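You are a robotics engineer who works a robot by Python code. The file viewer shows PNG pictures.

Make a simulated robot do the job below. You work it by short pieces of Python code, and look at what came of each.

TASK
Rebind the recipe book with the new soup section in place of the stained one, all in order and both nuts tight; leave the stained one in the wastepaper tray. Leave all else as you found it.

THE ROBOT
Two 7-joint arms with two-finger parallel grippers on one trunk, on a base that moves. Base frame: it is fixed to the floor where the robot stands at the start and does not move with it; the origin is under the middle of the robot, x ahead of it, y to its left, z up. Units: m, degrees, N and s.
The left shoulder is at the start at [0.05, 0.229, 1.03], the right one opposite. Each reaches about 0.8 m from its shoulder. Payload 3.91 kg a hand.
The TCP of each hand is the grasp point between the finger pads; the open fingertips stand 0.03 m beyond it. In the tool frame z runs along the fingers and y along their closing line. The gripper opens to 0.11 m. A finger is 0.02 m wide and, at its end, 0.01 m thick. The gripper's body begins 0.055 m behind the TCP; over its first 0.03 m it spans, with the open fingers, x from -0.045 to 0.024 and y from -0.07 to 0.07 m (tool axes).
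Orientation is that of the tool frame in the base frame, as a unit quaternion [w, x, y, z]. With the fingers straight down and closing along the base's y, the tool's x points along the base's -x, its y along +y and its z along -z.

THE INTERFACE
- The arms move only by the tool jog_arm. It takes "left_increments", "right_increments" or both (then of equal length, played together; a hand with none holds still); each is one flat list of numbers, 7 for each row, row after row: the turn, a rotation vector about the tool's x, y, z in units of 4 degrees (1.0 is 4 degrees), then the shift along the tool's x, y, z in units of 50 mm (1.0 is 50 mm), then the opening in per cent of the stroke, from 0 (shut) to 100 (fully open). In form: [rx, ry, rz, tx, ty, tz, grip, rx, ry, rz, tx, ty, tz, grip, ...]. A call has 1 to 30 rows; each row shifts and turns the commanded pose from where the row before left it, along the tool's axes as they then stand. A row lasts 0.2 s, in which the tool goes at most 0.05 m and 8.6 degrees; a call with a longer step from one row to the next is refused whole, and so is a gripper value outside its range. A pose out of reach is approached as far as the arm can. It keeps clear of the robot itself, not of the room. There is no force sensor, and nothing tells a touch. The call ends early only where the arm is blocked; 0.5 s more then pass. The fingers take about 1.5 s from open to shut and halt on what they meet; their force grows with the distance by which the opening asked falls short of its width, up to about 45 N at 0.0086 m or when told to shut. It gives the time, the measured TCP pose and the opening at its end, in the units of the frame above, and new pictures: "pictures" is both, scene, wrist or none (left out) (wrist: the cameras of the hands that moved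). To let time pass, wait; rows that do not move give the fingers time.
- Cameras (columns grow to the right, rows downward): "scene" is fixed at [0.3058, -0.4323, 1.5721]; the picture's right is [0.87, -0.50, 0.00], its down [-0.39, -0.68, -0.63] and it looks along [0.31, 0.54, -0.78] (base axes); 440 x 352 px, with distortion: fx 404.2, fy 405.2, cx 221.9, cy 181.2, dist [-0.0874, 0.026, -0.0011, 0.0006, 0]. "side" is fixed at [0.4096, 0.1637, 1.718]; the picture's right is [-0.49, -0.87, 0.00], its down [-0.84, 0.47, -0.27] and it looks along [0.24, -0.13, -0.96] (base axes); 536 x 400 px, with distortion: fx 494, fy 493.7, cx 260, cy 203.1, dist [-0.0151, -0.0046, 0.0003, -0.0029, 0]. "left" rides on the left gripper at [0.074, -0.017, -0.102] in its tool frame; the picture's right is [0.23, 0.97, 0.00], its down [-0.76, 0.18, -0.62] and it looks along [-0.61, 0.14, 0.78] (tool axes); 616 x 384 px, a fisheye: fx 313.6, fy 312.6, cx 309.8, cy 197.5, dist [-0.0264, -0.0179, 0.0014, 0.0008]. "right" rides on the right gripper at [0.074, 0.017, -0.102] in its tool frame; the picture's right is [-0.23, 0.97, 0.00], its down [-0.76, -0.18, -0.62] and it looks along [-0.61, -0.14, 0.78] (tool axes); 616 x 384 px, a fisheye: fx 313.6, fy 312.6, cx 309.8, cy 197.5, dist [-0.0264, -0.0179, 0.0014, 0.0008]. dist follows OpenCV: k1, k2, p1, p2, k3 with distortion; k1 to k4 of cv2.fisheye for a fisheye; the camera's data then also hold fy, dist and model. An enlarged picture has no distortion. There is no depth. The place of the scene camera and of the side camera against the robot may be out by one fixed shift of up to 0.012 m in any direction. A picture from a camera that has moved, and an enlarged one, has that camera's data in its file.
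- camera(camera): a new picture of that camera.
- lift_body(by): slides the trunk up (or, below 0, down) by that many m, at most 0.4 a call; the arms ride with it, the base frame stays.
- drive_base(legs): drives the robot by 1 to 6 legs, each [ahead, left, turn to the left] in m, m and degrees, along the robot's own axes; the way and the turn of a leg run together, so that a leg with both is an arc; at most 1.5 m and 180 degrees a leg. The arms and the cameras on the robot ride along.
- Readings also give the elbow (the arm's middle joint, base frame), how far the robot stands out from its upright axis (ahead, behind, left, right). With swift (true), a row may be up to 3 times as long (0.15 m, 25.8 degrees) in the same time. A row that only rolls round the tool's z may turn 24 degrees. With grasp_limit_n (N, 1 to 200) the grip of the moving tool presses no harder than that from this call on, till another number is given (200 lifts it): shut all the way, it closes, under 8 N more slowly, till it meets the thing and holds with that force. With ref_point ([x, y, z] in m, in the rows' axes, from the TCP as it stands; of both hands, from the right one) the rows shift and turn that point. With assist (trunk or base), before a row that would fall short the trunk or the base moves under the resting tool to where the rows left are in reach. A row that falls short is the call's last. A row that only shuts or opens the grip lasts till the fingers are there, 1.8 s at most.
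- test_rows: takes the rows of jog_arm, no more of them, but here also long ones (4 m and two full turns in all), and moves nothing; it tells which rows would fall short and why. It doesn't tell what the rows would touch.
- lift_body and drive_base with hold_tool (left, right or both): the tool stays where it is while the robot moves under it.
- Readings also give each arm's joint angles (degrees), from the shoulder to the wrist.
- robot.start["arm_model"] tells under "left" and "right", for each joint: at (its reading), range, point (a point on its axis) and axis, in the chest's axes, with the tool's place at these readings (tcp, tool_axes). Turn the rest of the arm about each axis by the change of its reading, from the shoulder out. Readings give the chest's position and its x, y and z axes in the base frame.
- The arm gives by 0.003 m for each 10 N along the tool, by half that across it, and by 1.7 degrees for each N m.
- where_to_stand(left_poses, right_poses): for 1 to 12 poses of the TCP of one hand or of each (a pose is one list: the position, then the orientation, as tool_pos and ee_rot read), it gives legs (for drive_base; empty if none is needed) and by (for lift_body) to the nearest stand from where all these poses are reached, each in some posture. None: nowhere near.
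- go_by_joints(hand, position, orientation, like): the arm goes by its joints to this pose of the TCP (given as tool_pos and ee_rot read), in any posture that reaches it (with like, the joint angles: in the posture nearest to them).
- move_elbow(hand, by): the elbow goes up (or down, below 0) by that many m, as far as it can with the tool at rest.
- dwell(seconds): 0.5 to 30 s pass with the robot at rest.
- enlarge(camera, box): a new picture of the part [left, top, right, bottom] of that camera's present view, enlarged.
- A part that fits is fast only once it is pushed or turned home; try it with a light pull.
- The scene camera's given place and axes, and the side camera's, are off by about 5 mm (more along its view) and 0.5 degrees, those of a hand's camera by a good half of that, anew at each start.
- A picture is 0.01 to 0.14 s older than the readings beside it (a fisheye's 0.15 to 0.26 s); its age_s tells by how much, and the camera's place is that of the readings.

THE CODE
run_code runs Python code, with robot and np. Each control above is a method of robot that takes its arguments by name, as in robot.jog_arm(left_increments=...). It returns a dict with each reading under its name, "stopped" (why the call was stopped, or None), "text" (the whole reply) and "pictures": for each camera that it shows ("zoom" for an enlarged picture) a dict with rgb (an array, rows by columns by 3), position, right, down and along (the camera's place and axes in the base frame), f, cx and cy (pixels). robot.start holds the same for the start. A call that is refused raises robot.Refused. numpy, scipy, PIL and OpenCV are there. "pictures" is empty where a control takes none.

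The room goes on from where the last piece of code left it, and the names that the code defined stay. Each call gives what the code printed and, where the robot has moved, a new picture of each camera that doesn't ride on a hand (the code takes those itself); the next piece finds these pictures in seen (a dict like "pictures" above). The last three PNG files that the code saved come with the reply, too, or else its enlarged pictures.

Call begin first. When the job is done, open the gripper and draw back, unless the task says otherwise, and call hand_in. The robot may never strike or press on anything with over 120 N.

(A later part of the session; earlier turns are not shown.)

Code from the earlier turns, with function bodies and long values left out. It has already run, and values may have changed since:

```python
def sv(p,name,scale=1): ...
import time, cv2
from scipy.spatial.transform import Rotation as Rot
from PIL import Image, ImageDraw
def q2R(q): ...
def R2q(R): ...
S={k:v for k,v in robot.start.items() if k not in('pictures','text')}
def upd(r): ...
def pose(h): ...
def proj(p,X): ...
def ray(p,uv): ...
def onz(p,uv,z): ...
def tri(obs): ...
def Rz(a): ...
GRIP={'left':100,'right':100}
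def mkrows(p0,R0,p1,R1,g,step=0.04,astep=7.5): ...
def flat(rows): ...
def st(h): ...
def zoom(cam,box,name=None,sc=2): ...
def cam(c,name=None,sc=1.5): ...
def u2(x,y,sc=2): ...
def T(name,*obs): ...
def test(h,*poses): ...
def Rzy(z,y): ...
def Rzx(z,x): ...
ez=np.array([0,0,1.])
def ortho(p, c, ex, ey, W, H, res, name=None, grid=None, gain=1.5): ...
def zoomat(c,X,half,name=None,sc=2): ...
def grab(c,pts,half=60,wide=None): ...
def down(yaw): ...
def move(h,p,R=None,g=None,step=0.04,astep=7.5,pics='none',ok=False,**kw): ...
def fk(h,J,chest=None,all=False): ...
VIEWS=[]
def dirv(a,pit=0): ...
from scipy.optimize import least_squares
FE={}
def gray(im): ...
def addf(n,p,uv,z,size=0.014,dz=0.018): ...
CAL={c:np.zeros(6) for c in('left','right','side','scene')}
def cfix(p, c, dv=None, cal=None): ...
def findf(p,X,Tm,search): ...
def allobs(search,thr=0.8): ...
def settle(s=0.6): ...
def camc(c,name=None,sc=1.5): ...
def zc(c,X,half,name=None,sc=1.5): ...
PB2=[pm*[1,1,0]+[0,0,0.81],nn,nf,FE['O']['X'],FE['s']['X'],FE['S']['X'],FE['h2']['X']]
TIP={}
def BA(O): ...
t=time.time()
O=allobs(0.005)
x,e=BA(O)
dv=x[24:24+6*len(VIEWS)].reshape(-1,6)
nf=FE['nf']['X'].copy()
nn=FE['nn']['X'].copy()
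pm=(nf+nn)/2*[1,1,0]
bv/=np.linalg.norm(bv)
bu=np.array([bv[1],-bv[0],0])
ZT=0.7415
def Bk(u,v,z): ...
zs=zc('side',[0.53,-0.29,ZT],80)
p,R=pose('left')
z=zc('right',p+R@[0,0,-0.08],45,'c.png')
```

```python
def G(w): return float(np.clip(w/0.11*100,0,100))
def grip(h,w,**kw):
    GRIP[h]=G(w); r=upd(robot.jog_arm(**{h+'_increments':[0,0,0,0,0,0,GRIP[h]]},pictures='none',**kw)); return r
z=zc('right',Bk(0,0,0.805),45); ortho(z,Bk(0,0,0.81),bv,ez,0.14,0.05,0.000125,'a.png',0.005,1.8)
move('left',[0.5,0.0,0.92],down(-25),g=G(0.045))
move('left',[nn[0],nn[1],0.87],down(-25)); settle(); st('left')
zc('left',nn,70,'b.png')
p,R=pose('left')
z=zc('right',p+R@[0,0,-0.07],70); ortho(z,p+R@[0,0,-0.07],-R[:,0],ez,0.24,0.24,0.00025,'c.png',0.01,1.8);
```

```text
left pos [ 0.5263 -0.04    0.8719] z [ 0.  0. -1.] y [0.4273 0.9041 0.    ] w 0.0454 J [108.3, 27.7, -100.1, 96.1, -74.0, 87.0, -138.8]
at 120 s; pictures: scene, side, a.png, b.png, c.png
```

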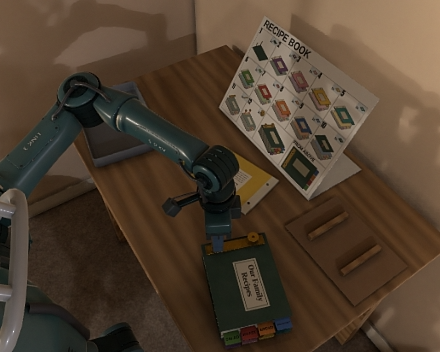

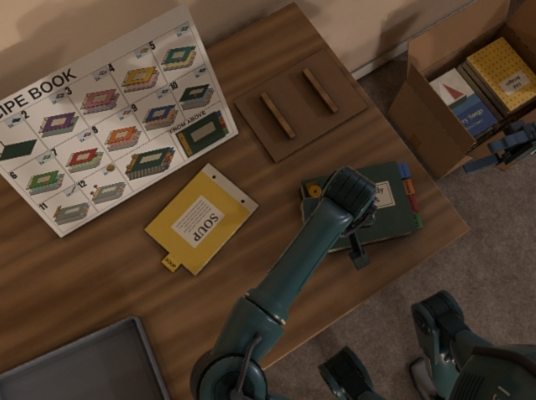

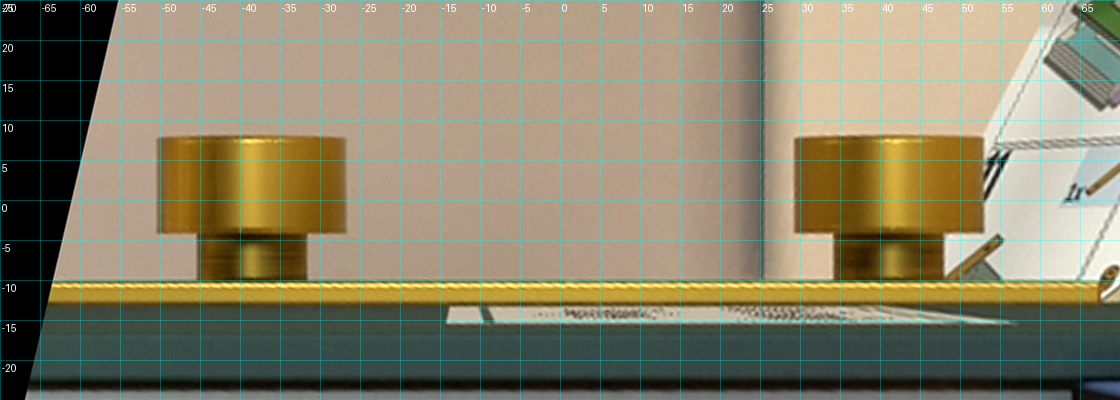

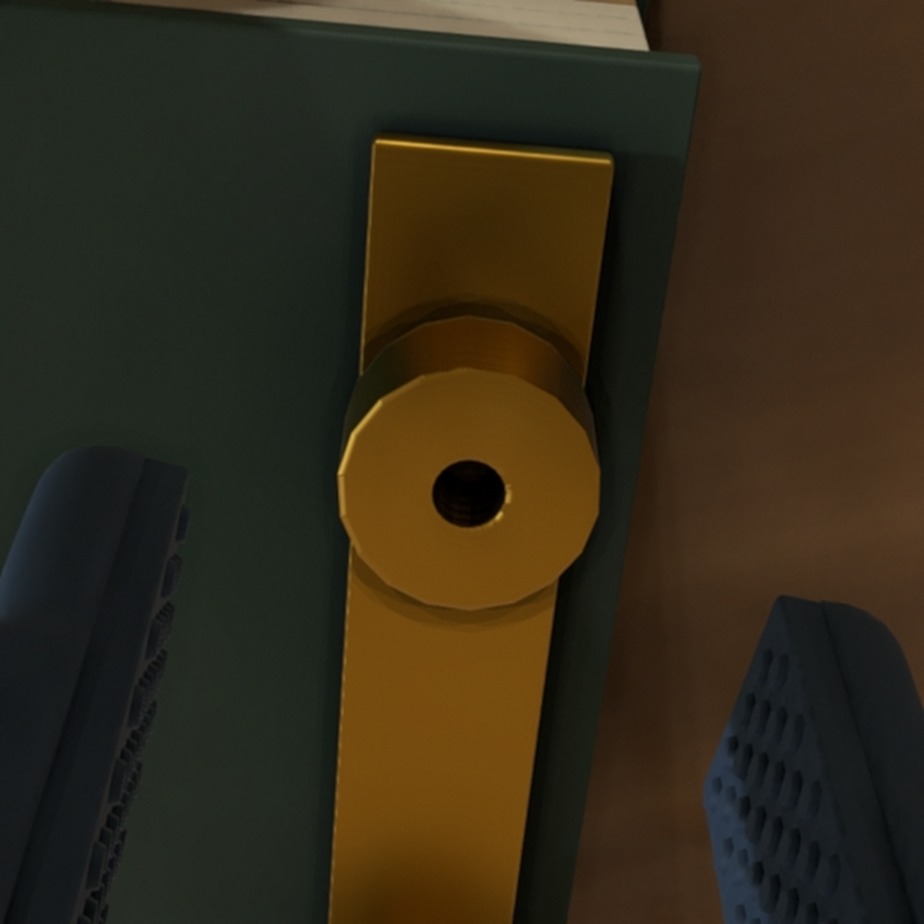

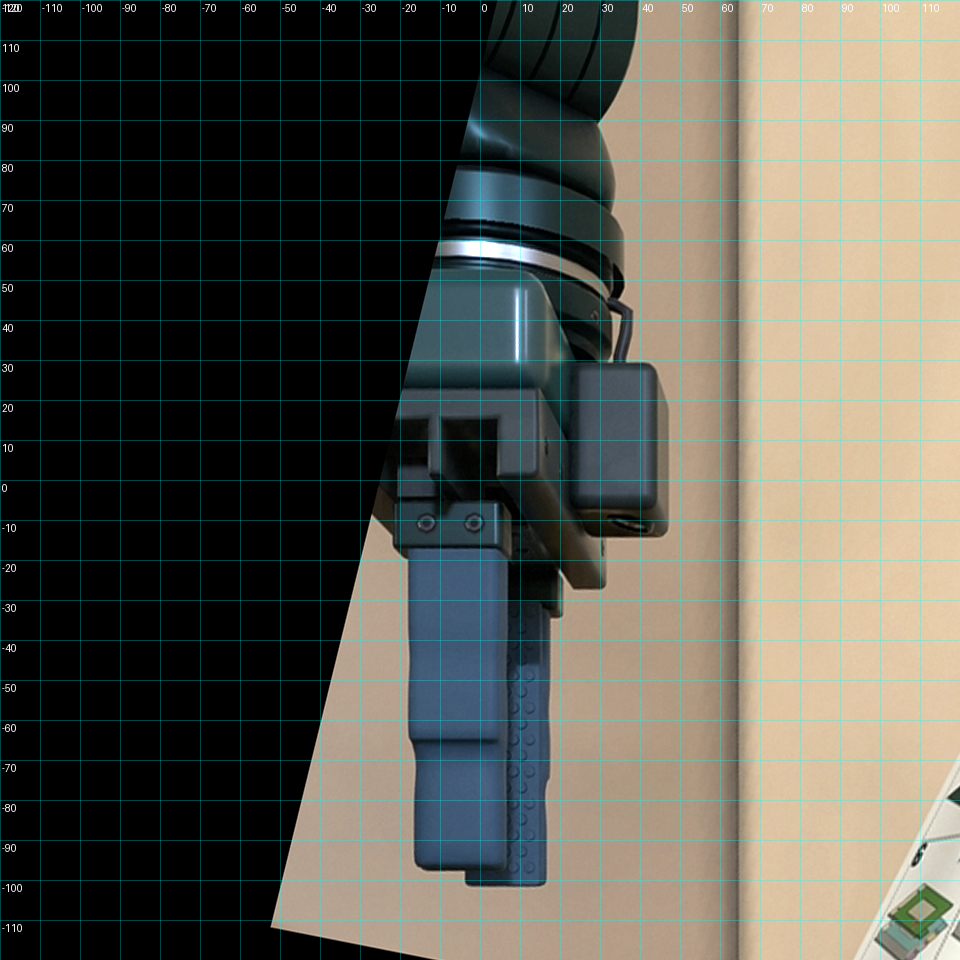

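```python
from scipy.ndimage import map_coordinates, gaussian_filter
def fitcircle(p,X,r,search=0.002,pol=1,e1=np.array([1.,0,0]),e2=np.array([0,1.,0]),it=3,chan=None,angs=None):
    im=np.asarray(p['rgb']).astype(float); g=gaussian_filter(im.sum(2) if chan is None else im@np.array(chan,float),1.0)
    X=np.array(X,float); A=np.radians(np.arange(0,360,6.) if angs is None else angs)
    for k in range(it):
        rr=np.linspace(max(r-search,0.0003),r+search,81)
        P=X+rr[None,:,None]*(np.cos(A)[:,None,None]*e1+np.sin(A)[:,None,None]*e2)
        uv=proj(p,P.reshape(-1,3)); pr=map_coordinates(g,[uv[:,1],uv[:,0]],order=1,mode='nearest').reshape(len(A),-1)
        d=np.gradient(pr,axis=1); d=np.abs(d) if pol==0 else d*pol
        j=d.argmax(1); w=d.max(1); pts=rr[j][:,None]*np.c_[np.cos(A),np.sin(A)]
        s=least_squares(lambda q:(np.linalg.norm(pts-q[:2],axis=1)-q[2])/0.00008,[0,0,r],loss='cauchy',x_scale=0.001)
        X=X+s.x[0]*e1+s.x[1]*e2; rf=s.x[2]; search=max(search*0.5,0.0008); r=rf
    return X,rf,float(np.mean(np.abs(s.fun)<2))
def darkblob(p,X,half=0.008,res=0.0001,r=0.0033):
    g=gray(ortho(p,X,[1,0,0],[0,1,0],2*half+4*r,2*half+4*r,res)); n=int(2*r/res)
    yy,xx=np.mgrid[-n:n+1,-n:n+1]; rr=np.hypot(xx,yy)*res; k=np.where(rr<r,-1.,np.where(rr<1.7*r,1,0)).astype(np.float32); k[k>0]/=(k>0).sum(); k[k<0]/=(k<0).sum()
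    m=cv2.filter2D(np.log(g+5),-1,k)[n:-n,n:-n]; y,x=np.unravel_index(m.argmax(),m.shape)
    return np.array(X)+[(x+n-g.shape[1]/2)*res,-(y+n-g.shape[0]/2)*res,0]
def nutpos(X,name=None,c='left'):
    z=zc(c,X,55,name); X1=darkblob(z,X); Xc,r,q=fitcircle(z,X1,0.0033,0.0012); return Xc,r,q
ZN=0.817
Xn,r,q=nutpos([nn[0],nn[1],ZN]); print(Xn,r,q)
move('left',[Xn[0],Xn[1],0.8335],down(-25),step=0.015); settle(); st('left')
Xn,r,q=nutpos([nn[0],nn[1],ZN],'a.png'); p,R=pose('left'); print(Xn,r,q,R.T@(Xn-p))
z=zc('right',Bk(0,0,0.805),45); ortho(z,Bk(0,0,0.81),bv,ez,0.14,0.05,0.000125,'b.png',0.005,1.8);
```

```text
[ 0.5257 -0.0392  0.817 ] 0.003323523613453287 1.0
left pos [ 0.5254 -0.0413  0.8311] z [-0.002   0.0004 -1.    ] y [ 0.422   0.9066 -0.0004] w 0.0454 J [104.6, 27.7, -102.1, 97.5, -77.8, 83.3, -137.2]
[ 0.5256 -0.0395  0.817 ] 0.003297724374108416 1.0 [0.0005 0.0017 0.0141]
at 122 s; pictures: scene, side, a.png, b.png
```

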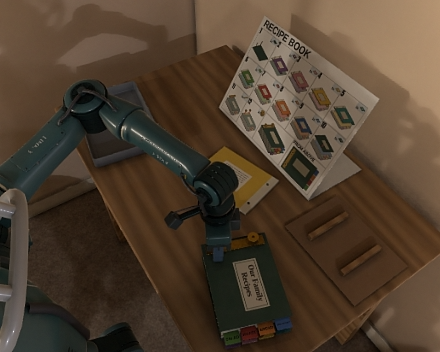

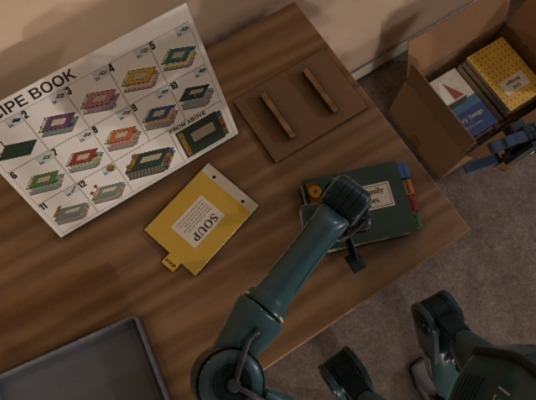

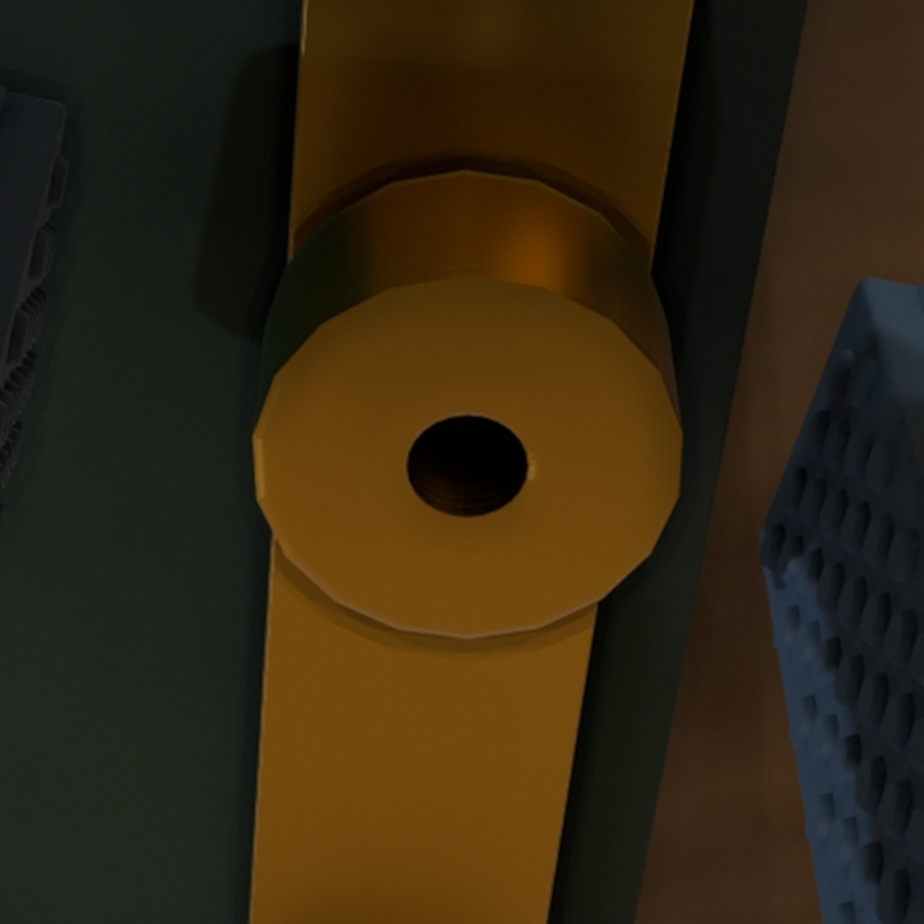

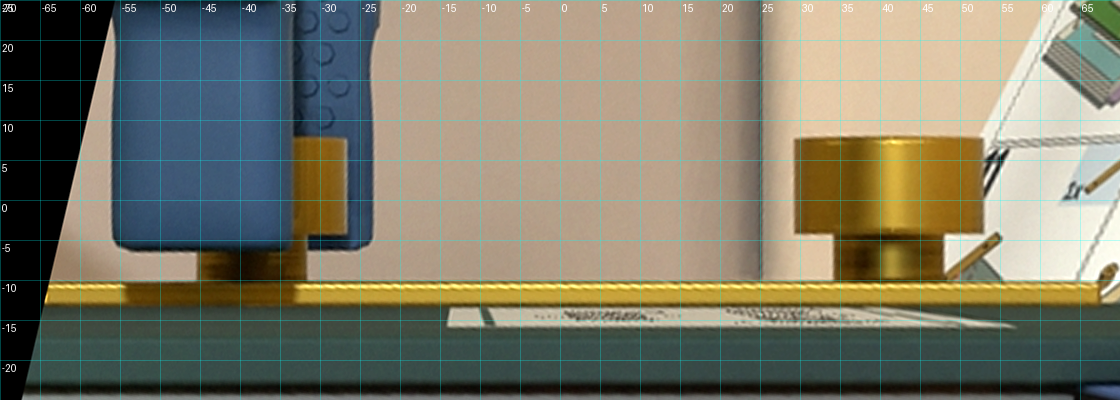

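```python
CMD={h:pose(h) for h in('left','right')}
CMD['left']=(np.array([0.5256,-0.040,0.8330]),down(-25))
def err(h):
    p,R=pose(h); pc,Rc=CMD[h]; return (p-pc)*1000,np.degrees(Rot.from_matrix(R@Rc.T).as_rotvec())
def pe(h):
    a,b=err(h); print(h,'cmd',CMD[h][0],'err mm',a.round(1),'deg',b.round(2),'w',S[h+'_width'],'J',S[h+'_joint angles'])
def blend(h,w=0.3):
    p,R=pose(h); pc,Rc=CMD[h]
    CMD[h]=(pc+w*(p-pc),Rot.from_rotvec(w*Rot.from_matrix(R@Rc.T).as_rotvec()).as_matrix()@Rc)
def path(h,way,step=0.04,astep=7.5,ok=False,tol=0.012,**kw):
    # way: list of (p,R,g)
    p0,R0=CMD[h]; rows=[]
    for p,R,g in way:
        p=p0 if p is None else np.array(p,float); R=R0 if R is None else R
        if g is not None: GRIP[h]=g
        rows+=mkrows(p0,R0,p,R,GRIP[h],step,astep); p0,R0=p,R
    for i in range(0,len(rows),30):
        r=upd(robot.jog_arm(**{h+'_increments':flat(rows[i:i+30])},pictures='none',**kw))
        bad=r['stopped'] or 'out of reach' in r['text']
        if bad:
            print('STOPPED',r['text']); CMD[h]=pose(h)
            if not ok: raise RuntimeError(str(r['stopped']))
            return r
    CMD[h]=(p0,R0)
    e=np.linalg.norm(pose(h)[0]-p0)
    if e>tol and not ok: raise RuntimeError('off by %.3f: %s'%(e,r['text']))
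    return r
def move(h,p=None,R=None,g=None,**kw): return path(h,[(p,R,g)],**kw)
def rel(h,d,**kw): return move(h,CMD[h][0]+np.array(d,float),**kw)
def test(h,*poses):
    p0,R0=CMD[h]; rows=[]
    for p,R in poses:
        rows+=mkrows(p0,R0,np.array(p,float),R,GRIP[h],0.3,45); p0,R0=np.array(p,float),R
    print(robot.test_rows(**{h+'_increments':flat(rows)})['text'])
def turn(h,deg,dz=0,astep=8,**kw):
    p,R=CMD[h]; n=int(np.ceil(abs(deg)/astep))
    return path(h,[(p+ez*dz*(i+1)/n,Rz(deg*(i+1)/n)@R,None) for i in range(n)],astep=astep+0.01,**kw)
def side_nuts(name,half=45):
    z=zc('right',Bk(0,0,0.81),half); ortho(z,Bk(0,0,0.815),bv,ez,0.14,0.06,0.000125,name,0.005,1.8); return z
move('left',[0.5256,-0.0394,0.833]); 
grip('left',0.0); settle(); pe('left')
turn('left',40,astep=5); settle(); pe('left')
side_nuts('a.png'); zc('left',nn,100,'b.png'); zoom('side',[280,140,440,270],'c.png',1.5);
```

```text
left cmd [ 0.5256 -0.0394  0.833 ] err mm [ 0.9 -0.6 -0.6] deg [ 0.09 -0.14  0.4 ] w 0.0224 J [104.6, 27.8, -102.1, 97.5, -77.9, 83.4, -137.2]
left cmd [ 0.5256 -0.0394  0.833 ] err mm [ 0.8 -0.6 -0.5] deg [-0.01  0.11  0.17] w 0.0224 J [107.5, 27.1, -105.8, 97.4, -75.4, 80.8, -98.0]
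at 126 s; pictures: scene, side, a.png, b.png, c.png
```

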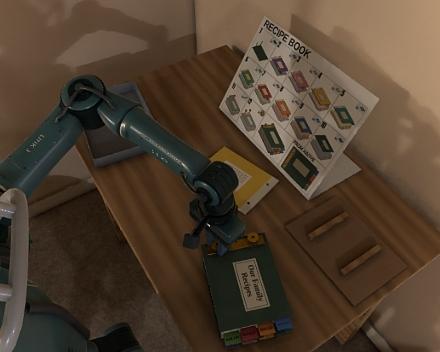

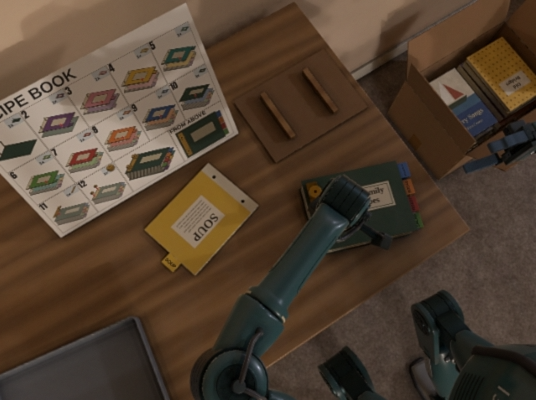

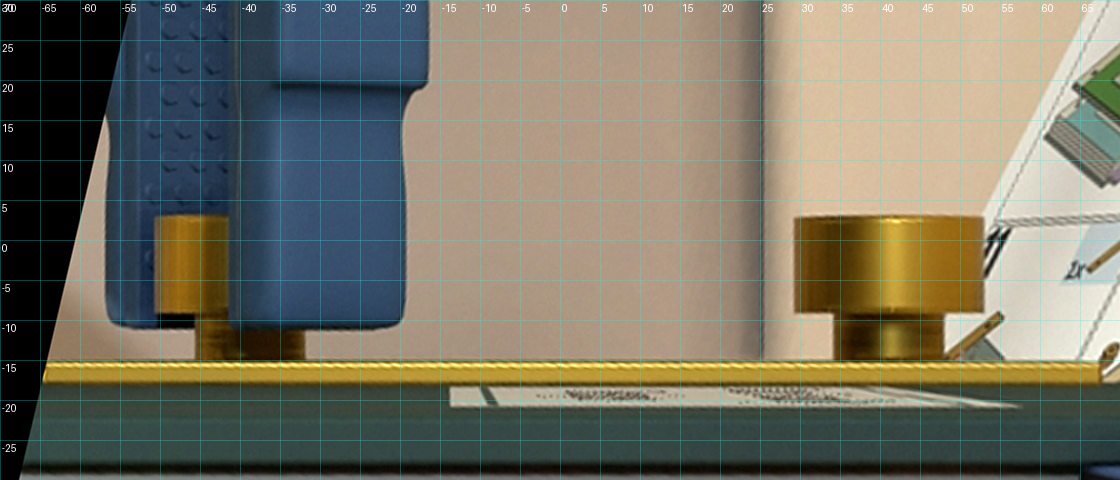

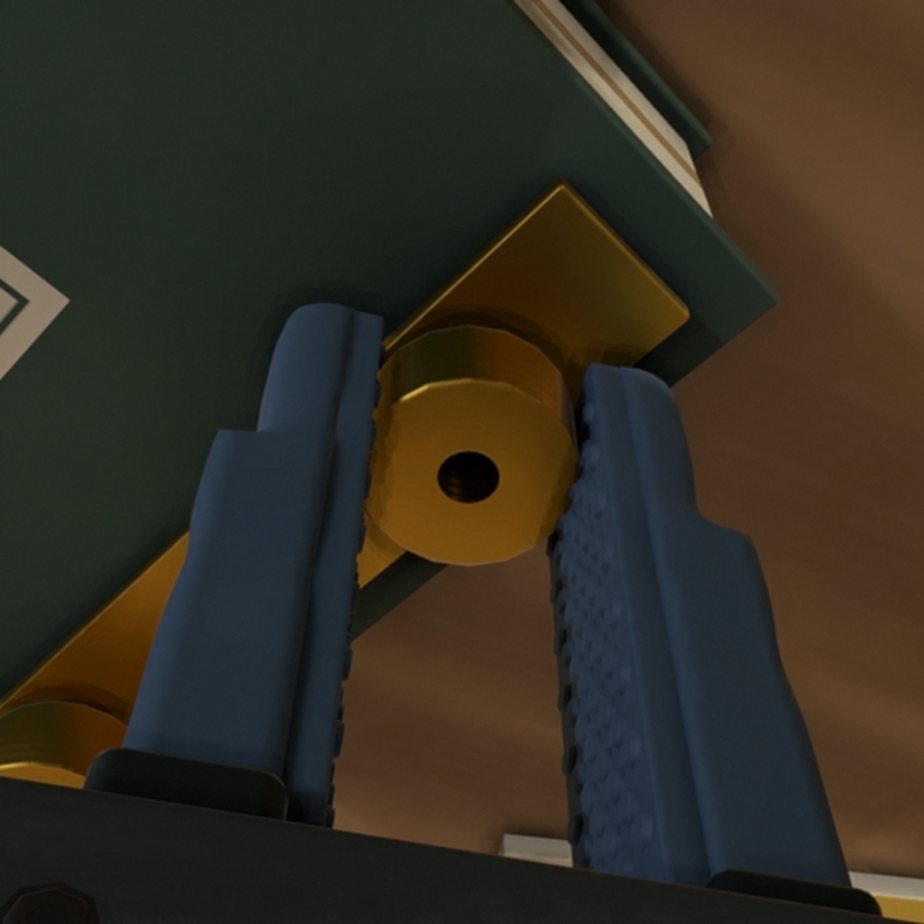

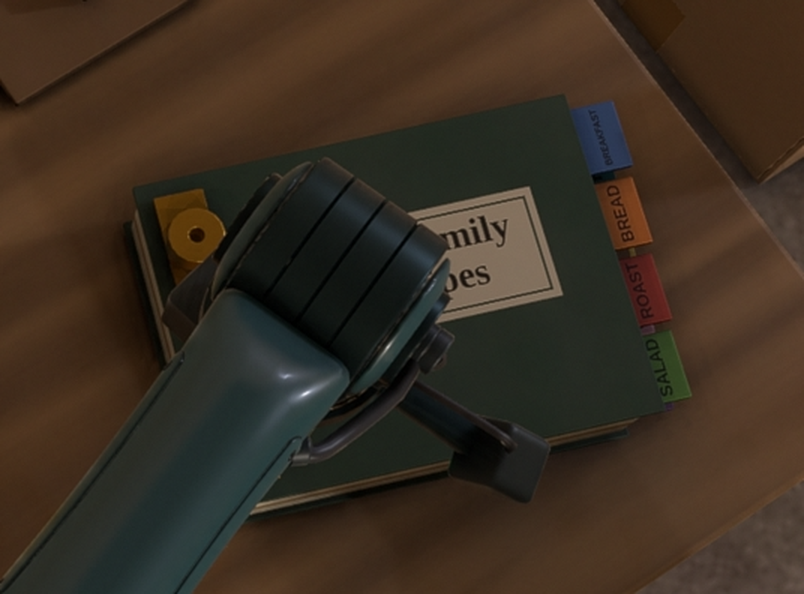

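```python
turn('left',240,dz=0.0007); settle(); pe('left')
zc('left',nn,100,'b.png')
grip('left',0.04)
turn('left',-190,astep=22); settle(); pe('left')
side_nuts('a.png');
```

```text
left cmd [ 0.5256 -0.0394  0.8337] err mm [-0.2 -1.1 -0.7] deg [-0.09 -0.07  0.05] w 0.0224 J [124.9, 18.9, -129.1, 97.6, -57.2, 63.7, 134.3]
left cmd [ 0.5256 -0.0394  0.8337] err mm [-0.2 -1.3 -0.5] deg [-0.1  -0.06 -0.  ] w 0.0404 J [108.9, 26.9, -107.5, 97.7, -74.3, 79.3, -48.4]
at 136 s; pictures: scene, side, b.png, a.png
```

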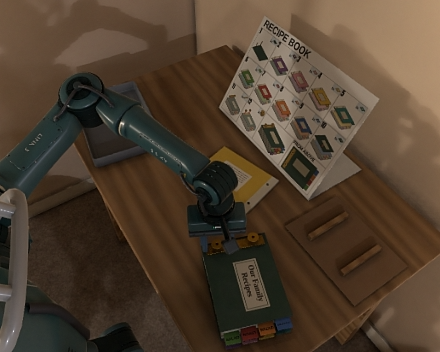

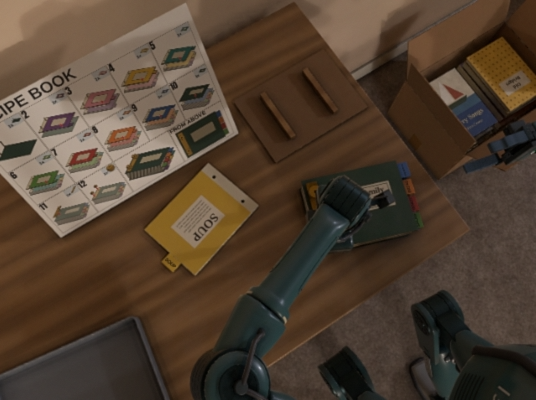

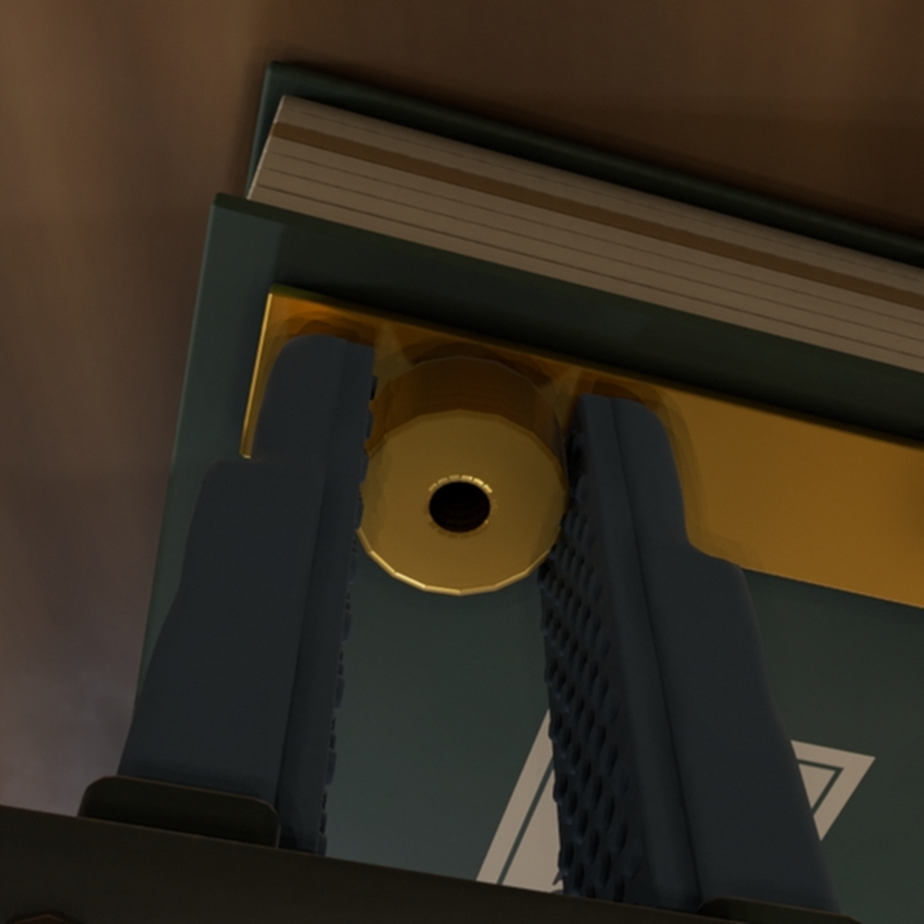

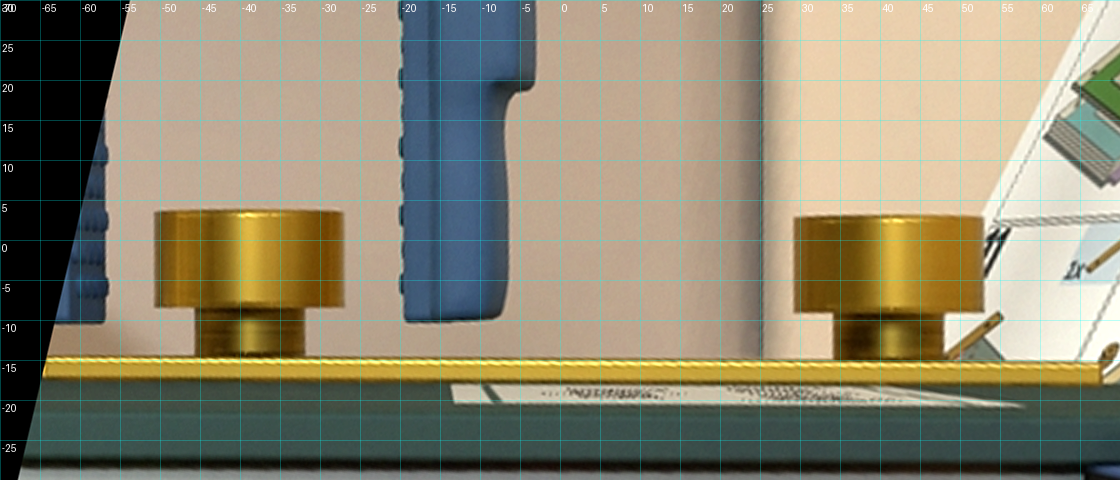

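```python
def yawof(h):
    R=CMD[h][1]; return np.degrees(np.arctan2(-R[0,1],R[1,1]))
def crop_nut(v,lab=''):
    z=zc('right',Bk(0,v,0.81),30); im=ortho(z,Bk(0,v,0.812),bv,ez,0.05,0.05,0.000125,'t.png',0.005,1.8)
    I=Image.open('t.png').convert('RGB'); ImageDraw.Draw(I).text((20,20),lab,fill=(255,255,0)); return np.asarray(I)
def sheet(ims,name,nc=3):
    ims=list(ims)
    while len(ims)%nc: ims.append(np.zeros_like(ims[0]))
    Image.fromarray(np.vstack([np.hstack(ims[i:i+nc]) for i in range(0,len(ims),nc)]).astype(np.uint8)).save(name)
print(yawof('left'))
turn('left',-90,astep=22)
TOT=280
grip('left',0.0); turn('left',280,dz=0.00078,astep=10); TOT+=280; settle(); pe('left')
ims=[crop_nut(-0.039,'%d'%TOT)]
rel('left',[0,0,0.002]); settle(); ims.append(crop_nut(-0.039,'pull')); pe('left')
sheet(ims,'a.png')
```

```text
64.99999999999996
left cmd [ 0.5256 -0.0394  0.8345] err mm [-0.6  0.6 -1.9] deg [0.   0.   0.21] w 0.0225 J [124.7, 19.4, -128.3, 97.7, -57.9, 64.5, 134.8]
left cmd [ 0.5256 -0.0394  0.8365] err mm [-0.9  0.4 -3.8] deg [ 0.05 -0.25  0.21] w 0.0225 J [124.7, 19.4, -128.3, 97.8, -57.9, 64.5, 134.8]
at 146 s; pictures: scene, side, t.png, a.png
```

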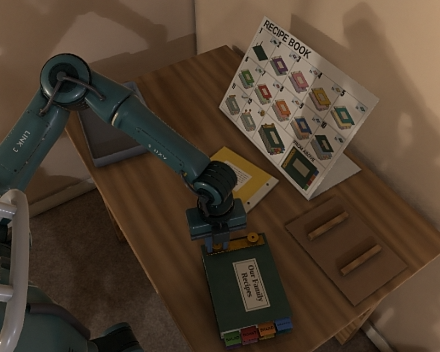

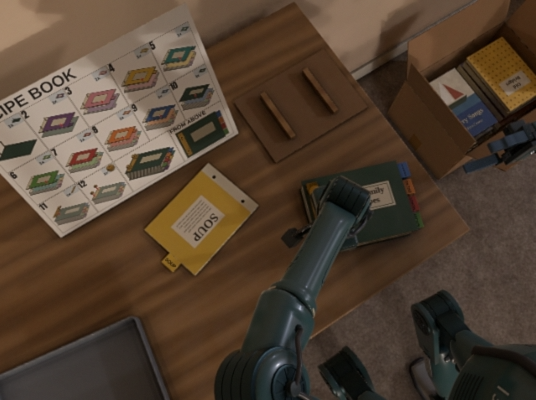

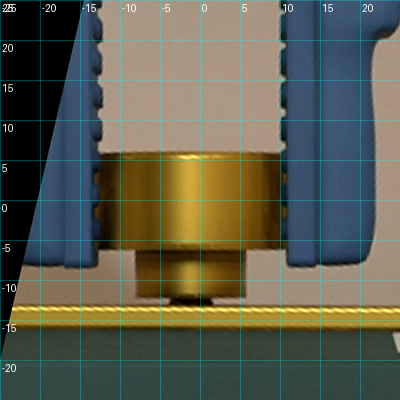

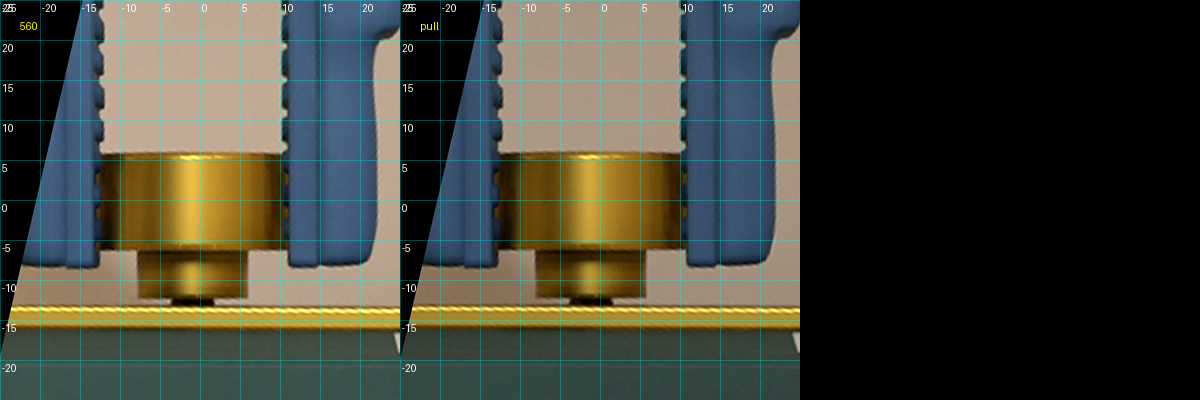

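```python
def repose(q,c,P=None):
    p,R=pose(c); pc,Rc=CMD[c] if P is None else P; D=Rc@R.T; q=dict(q)
    q['position']=pc+D@(np.array(q['position'])-p)
    for k in('right','down','along'): q[k]=D@np.array(q[k])
    return q
def crop_nut(v,lab=''):
    z=repose(zc('right',Bk(0,v,0.81),30),'right'); im=ortho(z,Bk(0,v,0.812),bv,ez,0.05,0.05,0.000125,'/tmp/t.png',0.005,1.8)
    I=Image.open('/tmp/t.png').convert('RGB'); ImageDraw.Draw(I).text((20,20),lab,fill=(255,255,0)); return np.asarray(I)
ims=[]
def stroke(v):
    global TOT
    grip('left',0.034); turn('left',-280,astep=22); grip('left',0.0); turn('left',280,dz=0.00078,astep=10); TOT+=280; settle(); ims.append(crop_nut(v,'%d'%TOT))
    z0=pose('left')[0][2]
    rel('left',[0,0,0.003]); settle(); ims.append(crop_nut(v,'pull')); pe('left'); print('rise',pose('left')[0][2]-z0)
rel('left',[0,0,-0.002]); stroke(-0.039)
sheet(ims,'a.png',2)
```

```text
left cmd [ 0.5256 -0.0394  0.8383] err mm [-0.1 -2.4 -6.1] deg [-0.16  0.02  0.05] w 0.0225 J [124.0, 19.7, -127.6, 97.7, -58.4, 64.8, 134.9]
rise 0.0
at 159 s; pictures: scene, side, t.png, a.png
```

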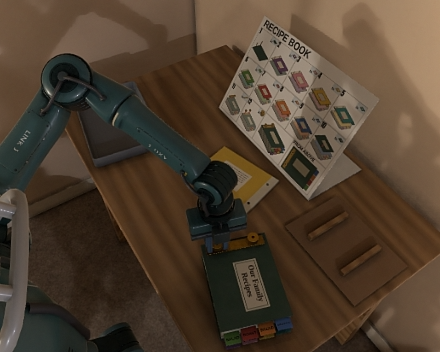

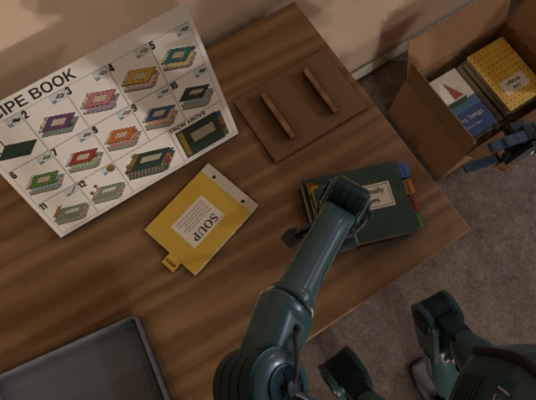

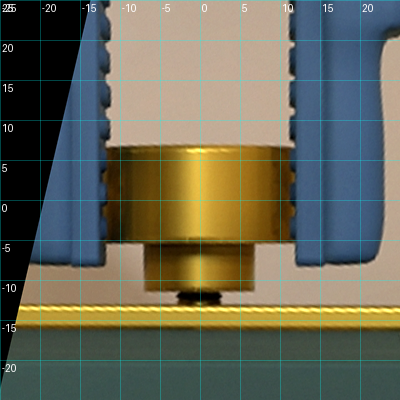

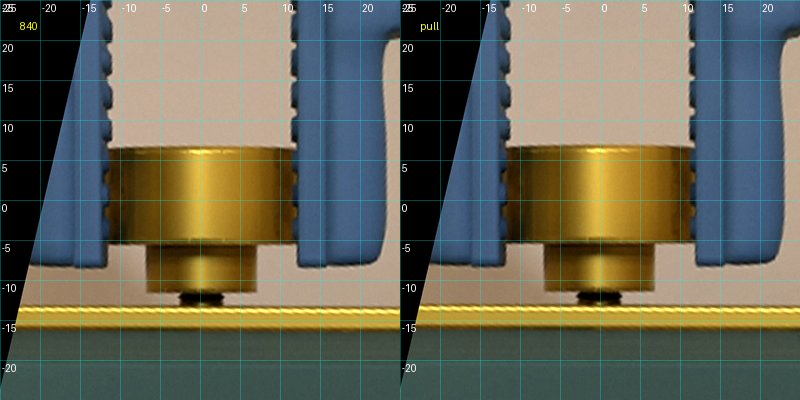

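```python
ims=[]
r=rel('left',[0,0,-0.003]); pe('left'); print(r['text'])
r=grip('left',0.034); settle(); pe('left'); ims.append(crop_nut(-0.039,'open'))
r=rel('left',[0,0,0.003]); settle(); pe('left'); ims.append(crop_nut(-0.039,'+3'))
r=rel('left',[0,0,0.001]); settle(); pe('left'); ims.append(crop_nut(-0.039,'+1'))
r=rel('left',[0,0,0.001]); settle(); pe('left'); ims.append(crop_nut(-0.039,'+1'))
r=rel('left',[0,0,-0.001]); settle(); pe('left'); ims.append(crop_nut(-0.039,'-1'))
r=rel('left',[0,0,-0.001]); settle(); pe('left'); ims.append(crop_nut(-0.039,'-1'))
sheet(ims,'a.png',3)
```

```text
left cmd [ 0.5256 -0.0394  0.8353] err mm [-0.1 -2.4 -3.1] deg [-0.16  0.02  0.05] w 0.0225 J [124.0, 19.7, -127.6, 97.6, -58.5, 64.8, 134.8]
clock: 158.9
left_tool_pos: [0.5255, -0.0418, 0.8322]
left_ee_rot: [0.001, 0.793, 0.609, -0.001]
left_width: 0.0225
left_joint angles: [124.0, 19.7, -127.6, 97.6, -58.5, 64.8, 134.8]
left_elbow: [0.3733, 0.1889, 1.139]
right_tool_pos: [0.4995, -0.4218, 0.7839]
right_ee_rot: [0.061, 0.06, 0.704, 0.705]
right_width: 0.1102
right_joint angles: [8.2, 52.9, -8.2, 86.0, 143.4, -78.3, -0.8]
right_elbow: [0.1674, -0.6027, 0.7978]
left joints allow a turn about the tool's z of: [310.0, -50.0]
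trunk travel left (down, up): [-0.205, 0.298]
robot x, y, heading: [0.0673, -0.1303, 0.0]
stands out: [0.517, 0.295, 0.387, 0.544]
chest position: [0.0696, -0.1286, 0.9843]
chest axes: [[1.0, 0.0014, 0.0001], [-0.0014, 1.0, 0.0], [-0.0001, 0.0, 1.0]]
left cmd [ 0.5256 -0.0394  0.8353] err mm [-1.  -1.5 -3.4] deg [-0.16  0.02  0.05] w 0.0336 J [123.9, 19.7, -127.6, 97.7, -58.5, 64.7, 134.9]
left cmd [ 0.5256 -0.0394  0.8383] err mm [ 0.5 -0.4 -3.9] deg [-0.16  0.02  0.05] w 0.0336 J [124.1, 19.8, -127.5, 97.6, -58.3, 65.1, 134.8]
left cmd [ 0.5256 -0.0394  0.8393] err mm [-0.7 -1.4 -4.2] deg [-0.16  0.02  0.05] w 0.0336 J [124.2, 19.8, -127.4, 97.6, -58.2, 65.2, 134.7]
left cmd [ 0.5256 -0.0394  0.8403] err mm [-1.2 -0.8 -2.7] deg [-0.16  0.02  0.05] w 0.0336 J [124.4, 19.9, -127.3, 97.6, -58.1, 65.4, 134.7]
left cmd [ 0.5256 -0.0394  0.8393] err mm [-1.3 -0.8 -1.7] deg [-0.16  0.02  0.05] w 0.0336 J [124.4, 19.9, -127.3, 97.6, -58.1, 65.4, 134.7]
left cmd [ 0.5256 -0.0394  0.8383] err mm [-0.7 -1.7 -2.4] deg [-0.16  0.02  0.05] w 0.0336 J [124.3, 19.8, -127.4, 97.6, -58.2, 65.2, 134.7]
at 165 s; pictures: scene, side, t.png, a.png
```

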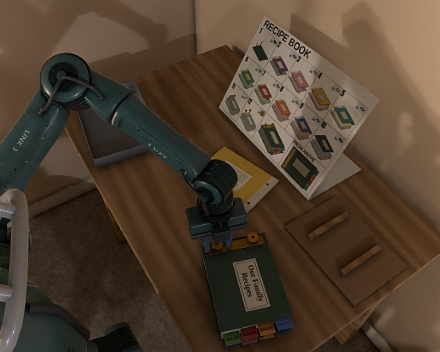

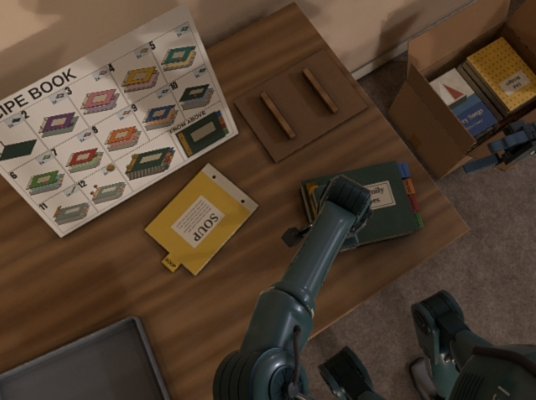

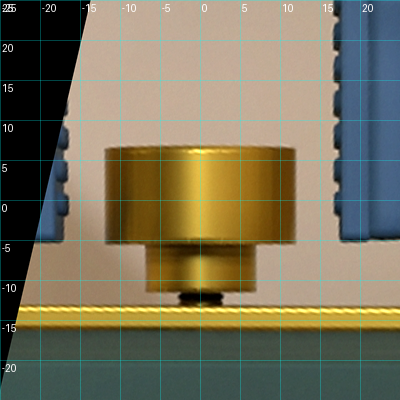

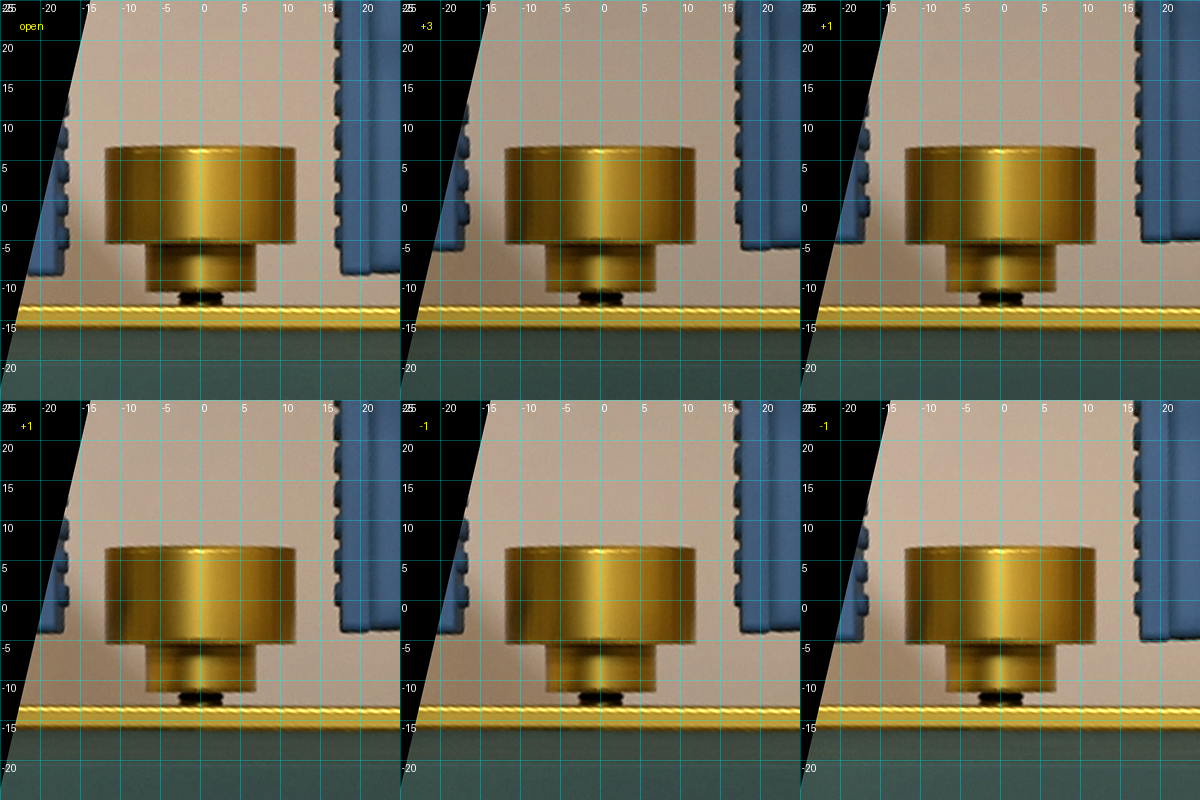

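```python
CMD['left']=(CMD['left'][0]+[-0.0005,-0.0008,-0.0028],CMD['left'][1])
def centre_on_nut(X,z_tcp,zn):
    settle(0.5); blend('left',0.3)
    Xn,r,q=nutpos([X[0],X[1],zn]); p,R=pose('left'); d=(Xn-p)*[1,1,0]
    print('nut offset mm',(d*1000).round(1),'r',round(r*1000,2),q)
    if np.linalg.norm(d)<0.004 and q>0.8: move('left',np.r_[(CMD['left'][0]+d)[:2],z_tcp])
    return Xn
def stroke(v,X,pull=0.003):
    global TOT
    grip('left',0.034); turn('left',-280,astep=22)
    zn=0.8168+TOT/360*0.001
    centre_on_nut(X,zn+0.016,zn)
    grip('left',0.0); turn('left',280,dz=0.00078,astep=10); TOT+=280; settle(); ims.append(crop_nut(v,'%d'%TOT))
    z0=pose('left')[0][2]
    rel('left',[0,0,pull]); settle(); ims.append(crop_nut(v,'pull')); pe('left'); d=pose('left')[0][2]-z0; print('rise',d); return d
ims=[]
d=stroke(-0.039,nn)
if d<0.0012:
    rel('left',[0,0,-0.002]); d=stroke(-0.039,nn)
sheet(ims,'a.png',2)
```

```text
nut offset mm [ 0.1  0.7 -0. ] r 3.34 1.0
left cmd [ 0.5252 -0.0397  0.8389] err mm [-0.8 -1.  -2.8] deg [-0.13 -0.14 -0.17] w 0.0223 J [123.7, 20.2, -126.5, 97.5, -58.9, 66.1, 135.0]
rise 9.999999999998899e-05
nut offset mm [-0.2 -0.5 -0. ] r 3.32 1.0
left cmd [ 0.5251 -0.04    0.8397] err mm [ 0.4  0.3 -1.4] deg [ 0.08 -0.17 -0.33] w 0.0228 J [123.0, 20.7, -125.6, 97.6, -59.9, 66.8, 135.5]
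rise 0.0
at 191 s; pictures: scene, side, t.png, a.png
```

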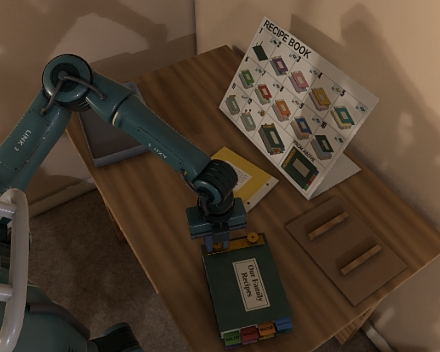

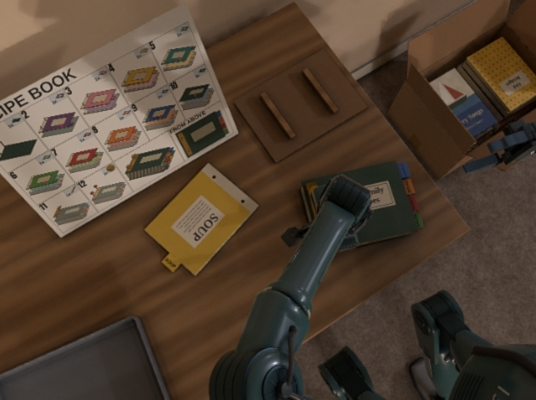

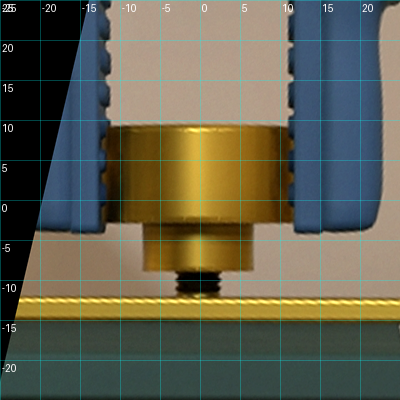

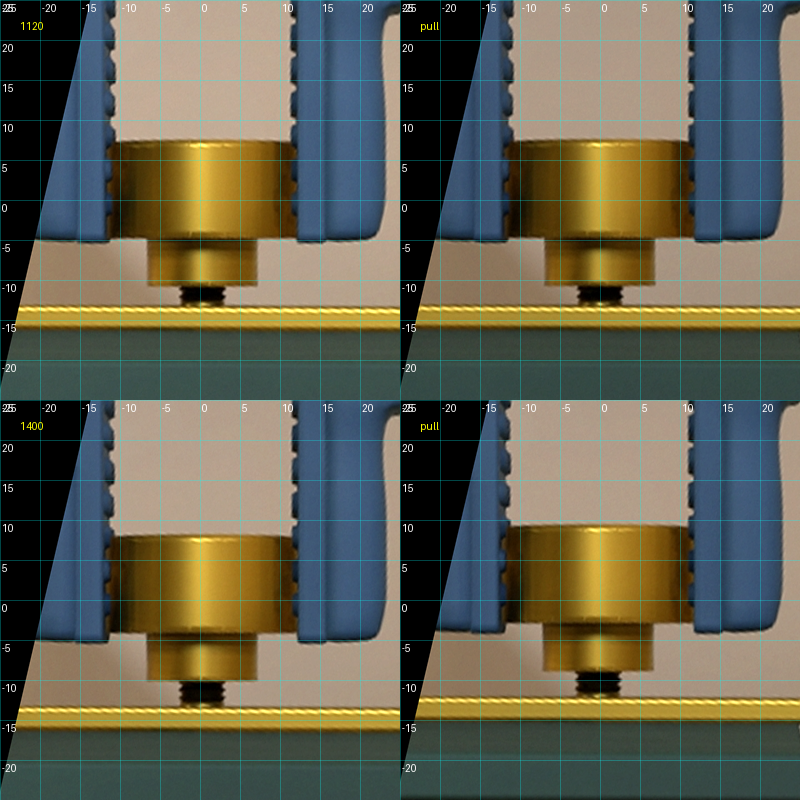

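```python
def gap(v):
    z=repose(zc('right',Bk(0,v,0.81),30),'right'); res=0.000125
    im=ortho(z,Bk(0,v,0.812),bv,ez,0.05,0.05,res).astype(float)
    gold=(im[...,2]/(im[...,0]+1)<0.45)
    out=[]
    for cols in (slice(235,243),slice(157,165)):
        col=gold[:,cols].mean(1)>0.5; e=np.flatnonzero(np.diff(col.astype(int)))
        out.append([round(0.812*1000-(k+0.5-200)*res*1000,2) for k in e])
    return out
print(gap(-0.039))
def stroke(v,X,pull=0.0025):
    global TOT
    grip('left',0.034); turn('left',-280,astep=22)
    zn=0.8168+TOT/360*0.001
    centre_on_nut(X,zn+0.0155,zn)
    grip('left',0.0); turn('left',280,dz=0.00078,astep=10); TOT+=280; settle(); ims.append(crop_nut(v,'%d'%TOT)); g0=gap(v)
    rel('left',[0,0,pull]); settle(); ims.append(crop_nut(v,'pull')); g1=gap(v); print(TOT,g0,g1)
    try: return (g1[0][1]-g1[0][2])-(g0[0][1]-g0[0][2])
    except Exception: return 99
ims=[]
for k in range(3):
    rel('left',[0,0,-0.002]); d=stroke(-0.039,nn); print(d)
    if d>0.5: break
sheet(ims,'a.png',2)
```

```text
[[np.float64(821.44), np.float64(803.19), np.float64(799.94), np.float64(799.44), np.float64(799.31), np.float64(796.81)], [np.float64(821.44), np.float64(803.19), np.float64(799.94), np.float64(799.56), np.float64(799.31), np.float64(796.81)]]
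nut offset mm [-0.4 -0.  -0. ] r 3.34 1.0
1680 [[np.float64(820.69), np.float64(802.44), np.float64(798.81), np.float64(795.69)], [np.float64(820.56), np.float64(802.44), np.float64(798.94), np.float64(798.44), np.float64(798.31), np.float64(795.81)]] [[np.float64(822.69), np.float64(804.44), np.float64(798.81), np.float64(795.69)], [np.float64(822.69), np.float64(804.44), np.float64(798.94), np.float64(795.81)]]
2.0
at 205 s; pictures: scene, side, t.png, a.png
```

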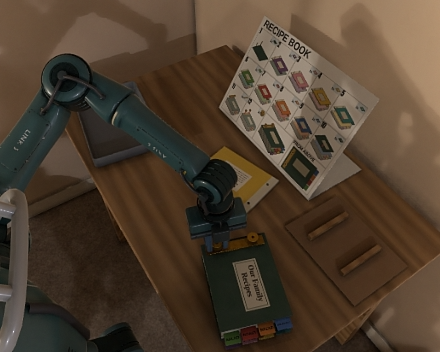

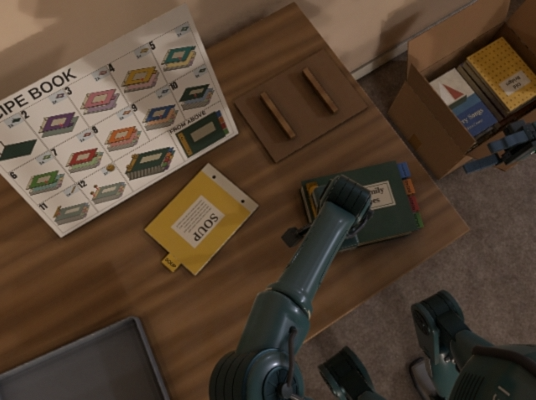

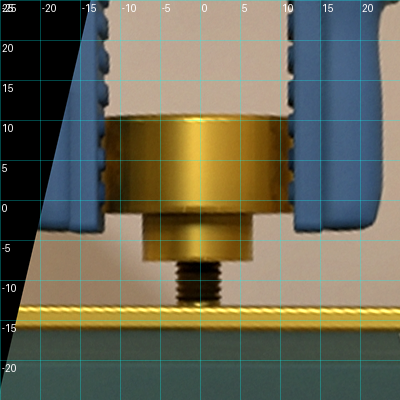

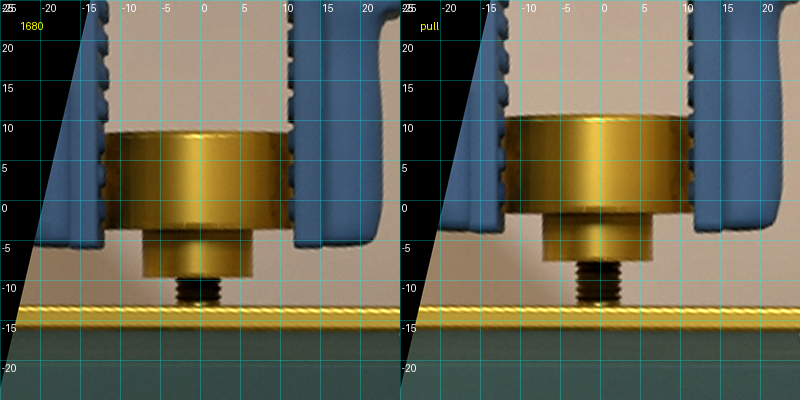

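```python
rel('left',[0,0,0.012],step=0.004); settle(); ims=[crop_nut(-0.039,'off')]
rel('left',[0,0,0.04],step=0.02)
turn('left',-200,astep=20)
NUTP={'n':np.array([0.46,0.08,0]),'f':np.array([0.46,0.15,0])}
test('left',(NUTP['n']+[0,0,0.88],down(55)),(NUTP['n']+[0,0,0.775],down(55)))
move('left',NUTP['n']+[0,0,0.88]); move('left',NUTP['n']+[0,0,0.80],step=0.02); settle(); pe('left')
ims.append(crop_nut(-0.039,'post')); sheet(ims,'a.png',2)
p,R=pose('left'); z=zc('left',p+R@[0,0,0.016],70,'b.png')
Xc,r,q=fitcircle(z,p+R@[0,0,0.016],0.0033,0.0015); print(R.T@(Xc-p),r,q)
```

```text
every row is in reach
left cmd [0.46 0.08 0.8 ] err mm [-0.7 -0.2 -0.9] deg [-0.03  0.04  0.01] w 0.0227 J [103.9, 53.8, -105.6, 119.5, -85.0, 82.2, -60.7]
[0.0005 0.0013 0.016 ] 0.003316077379039207 0.8333333333333334
at 213 s; pictures: scene, side, t.png, a.png, b.png
```

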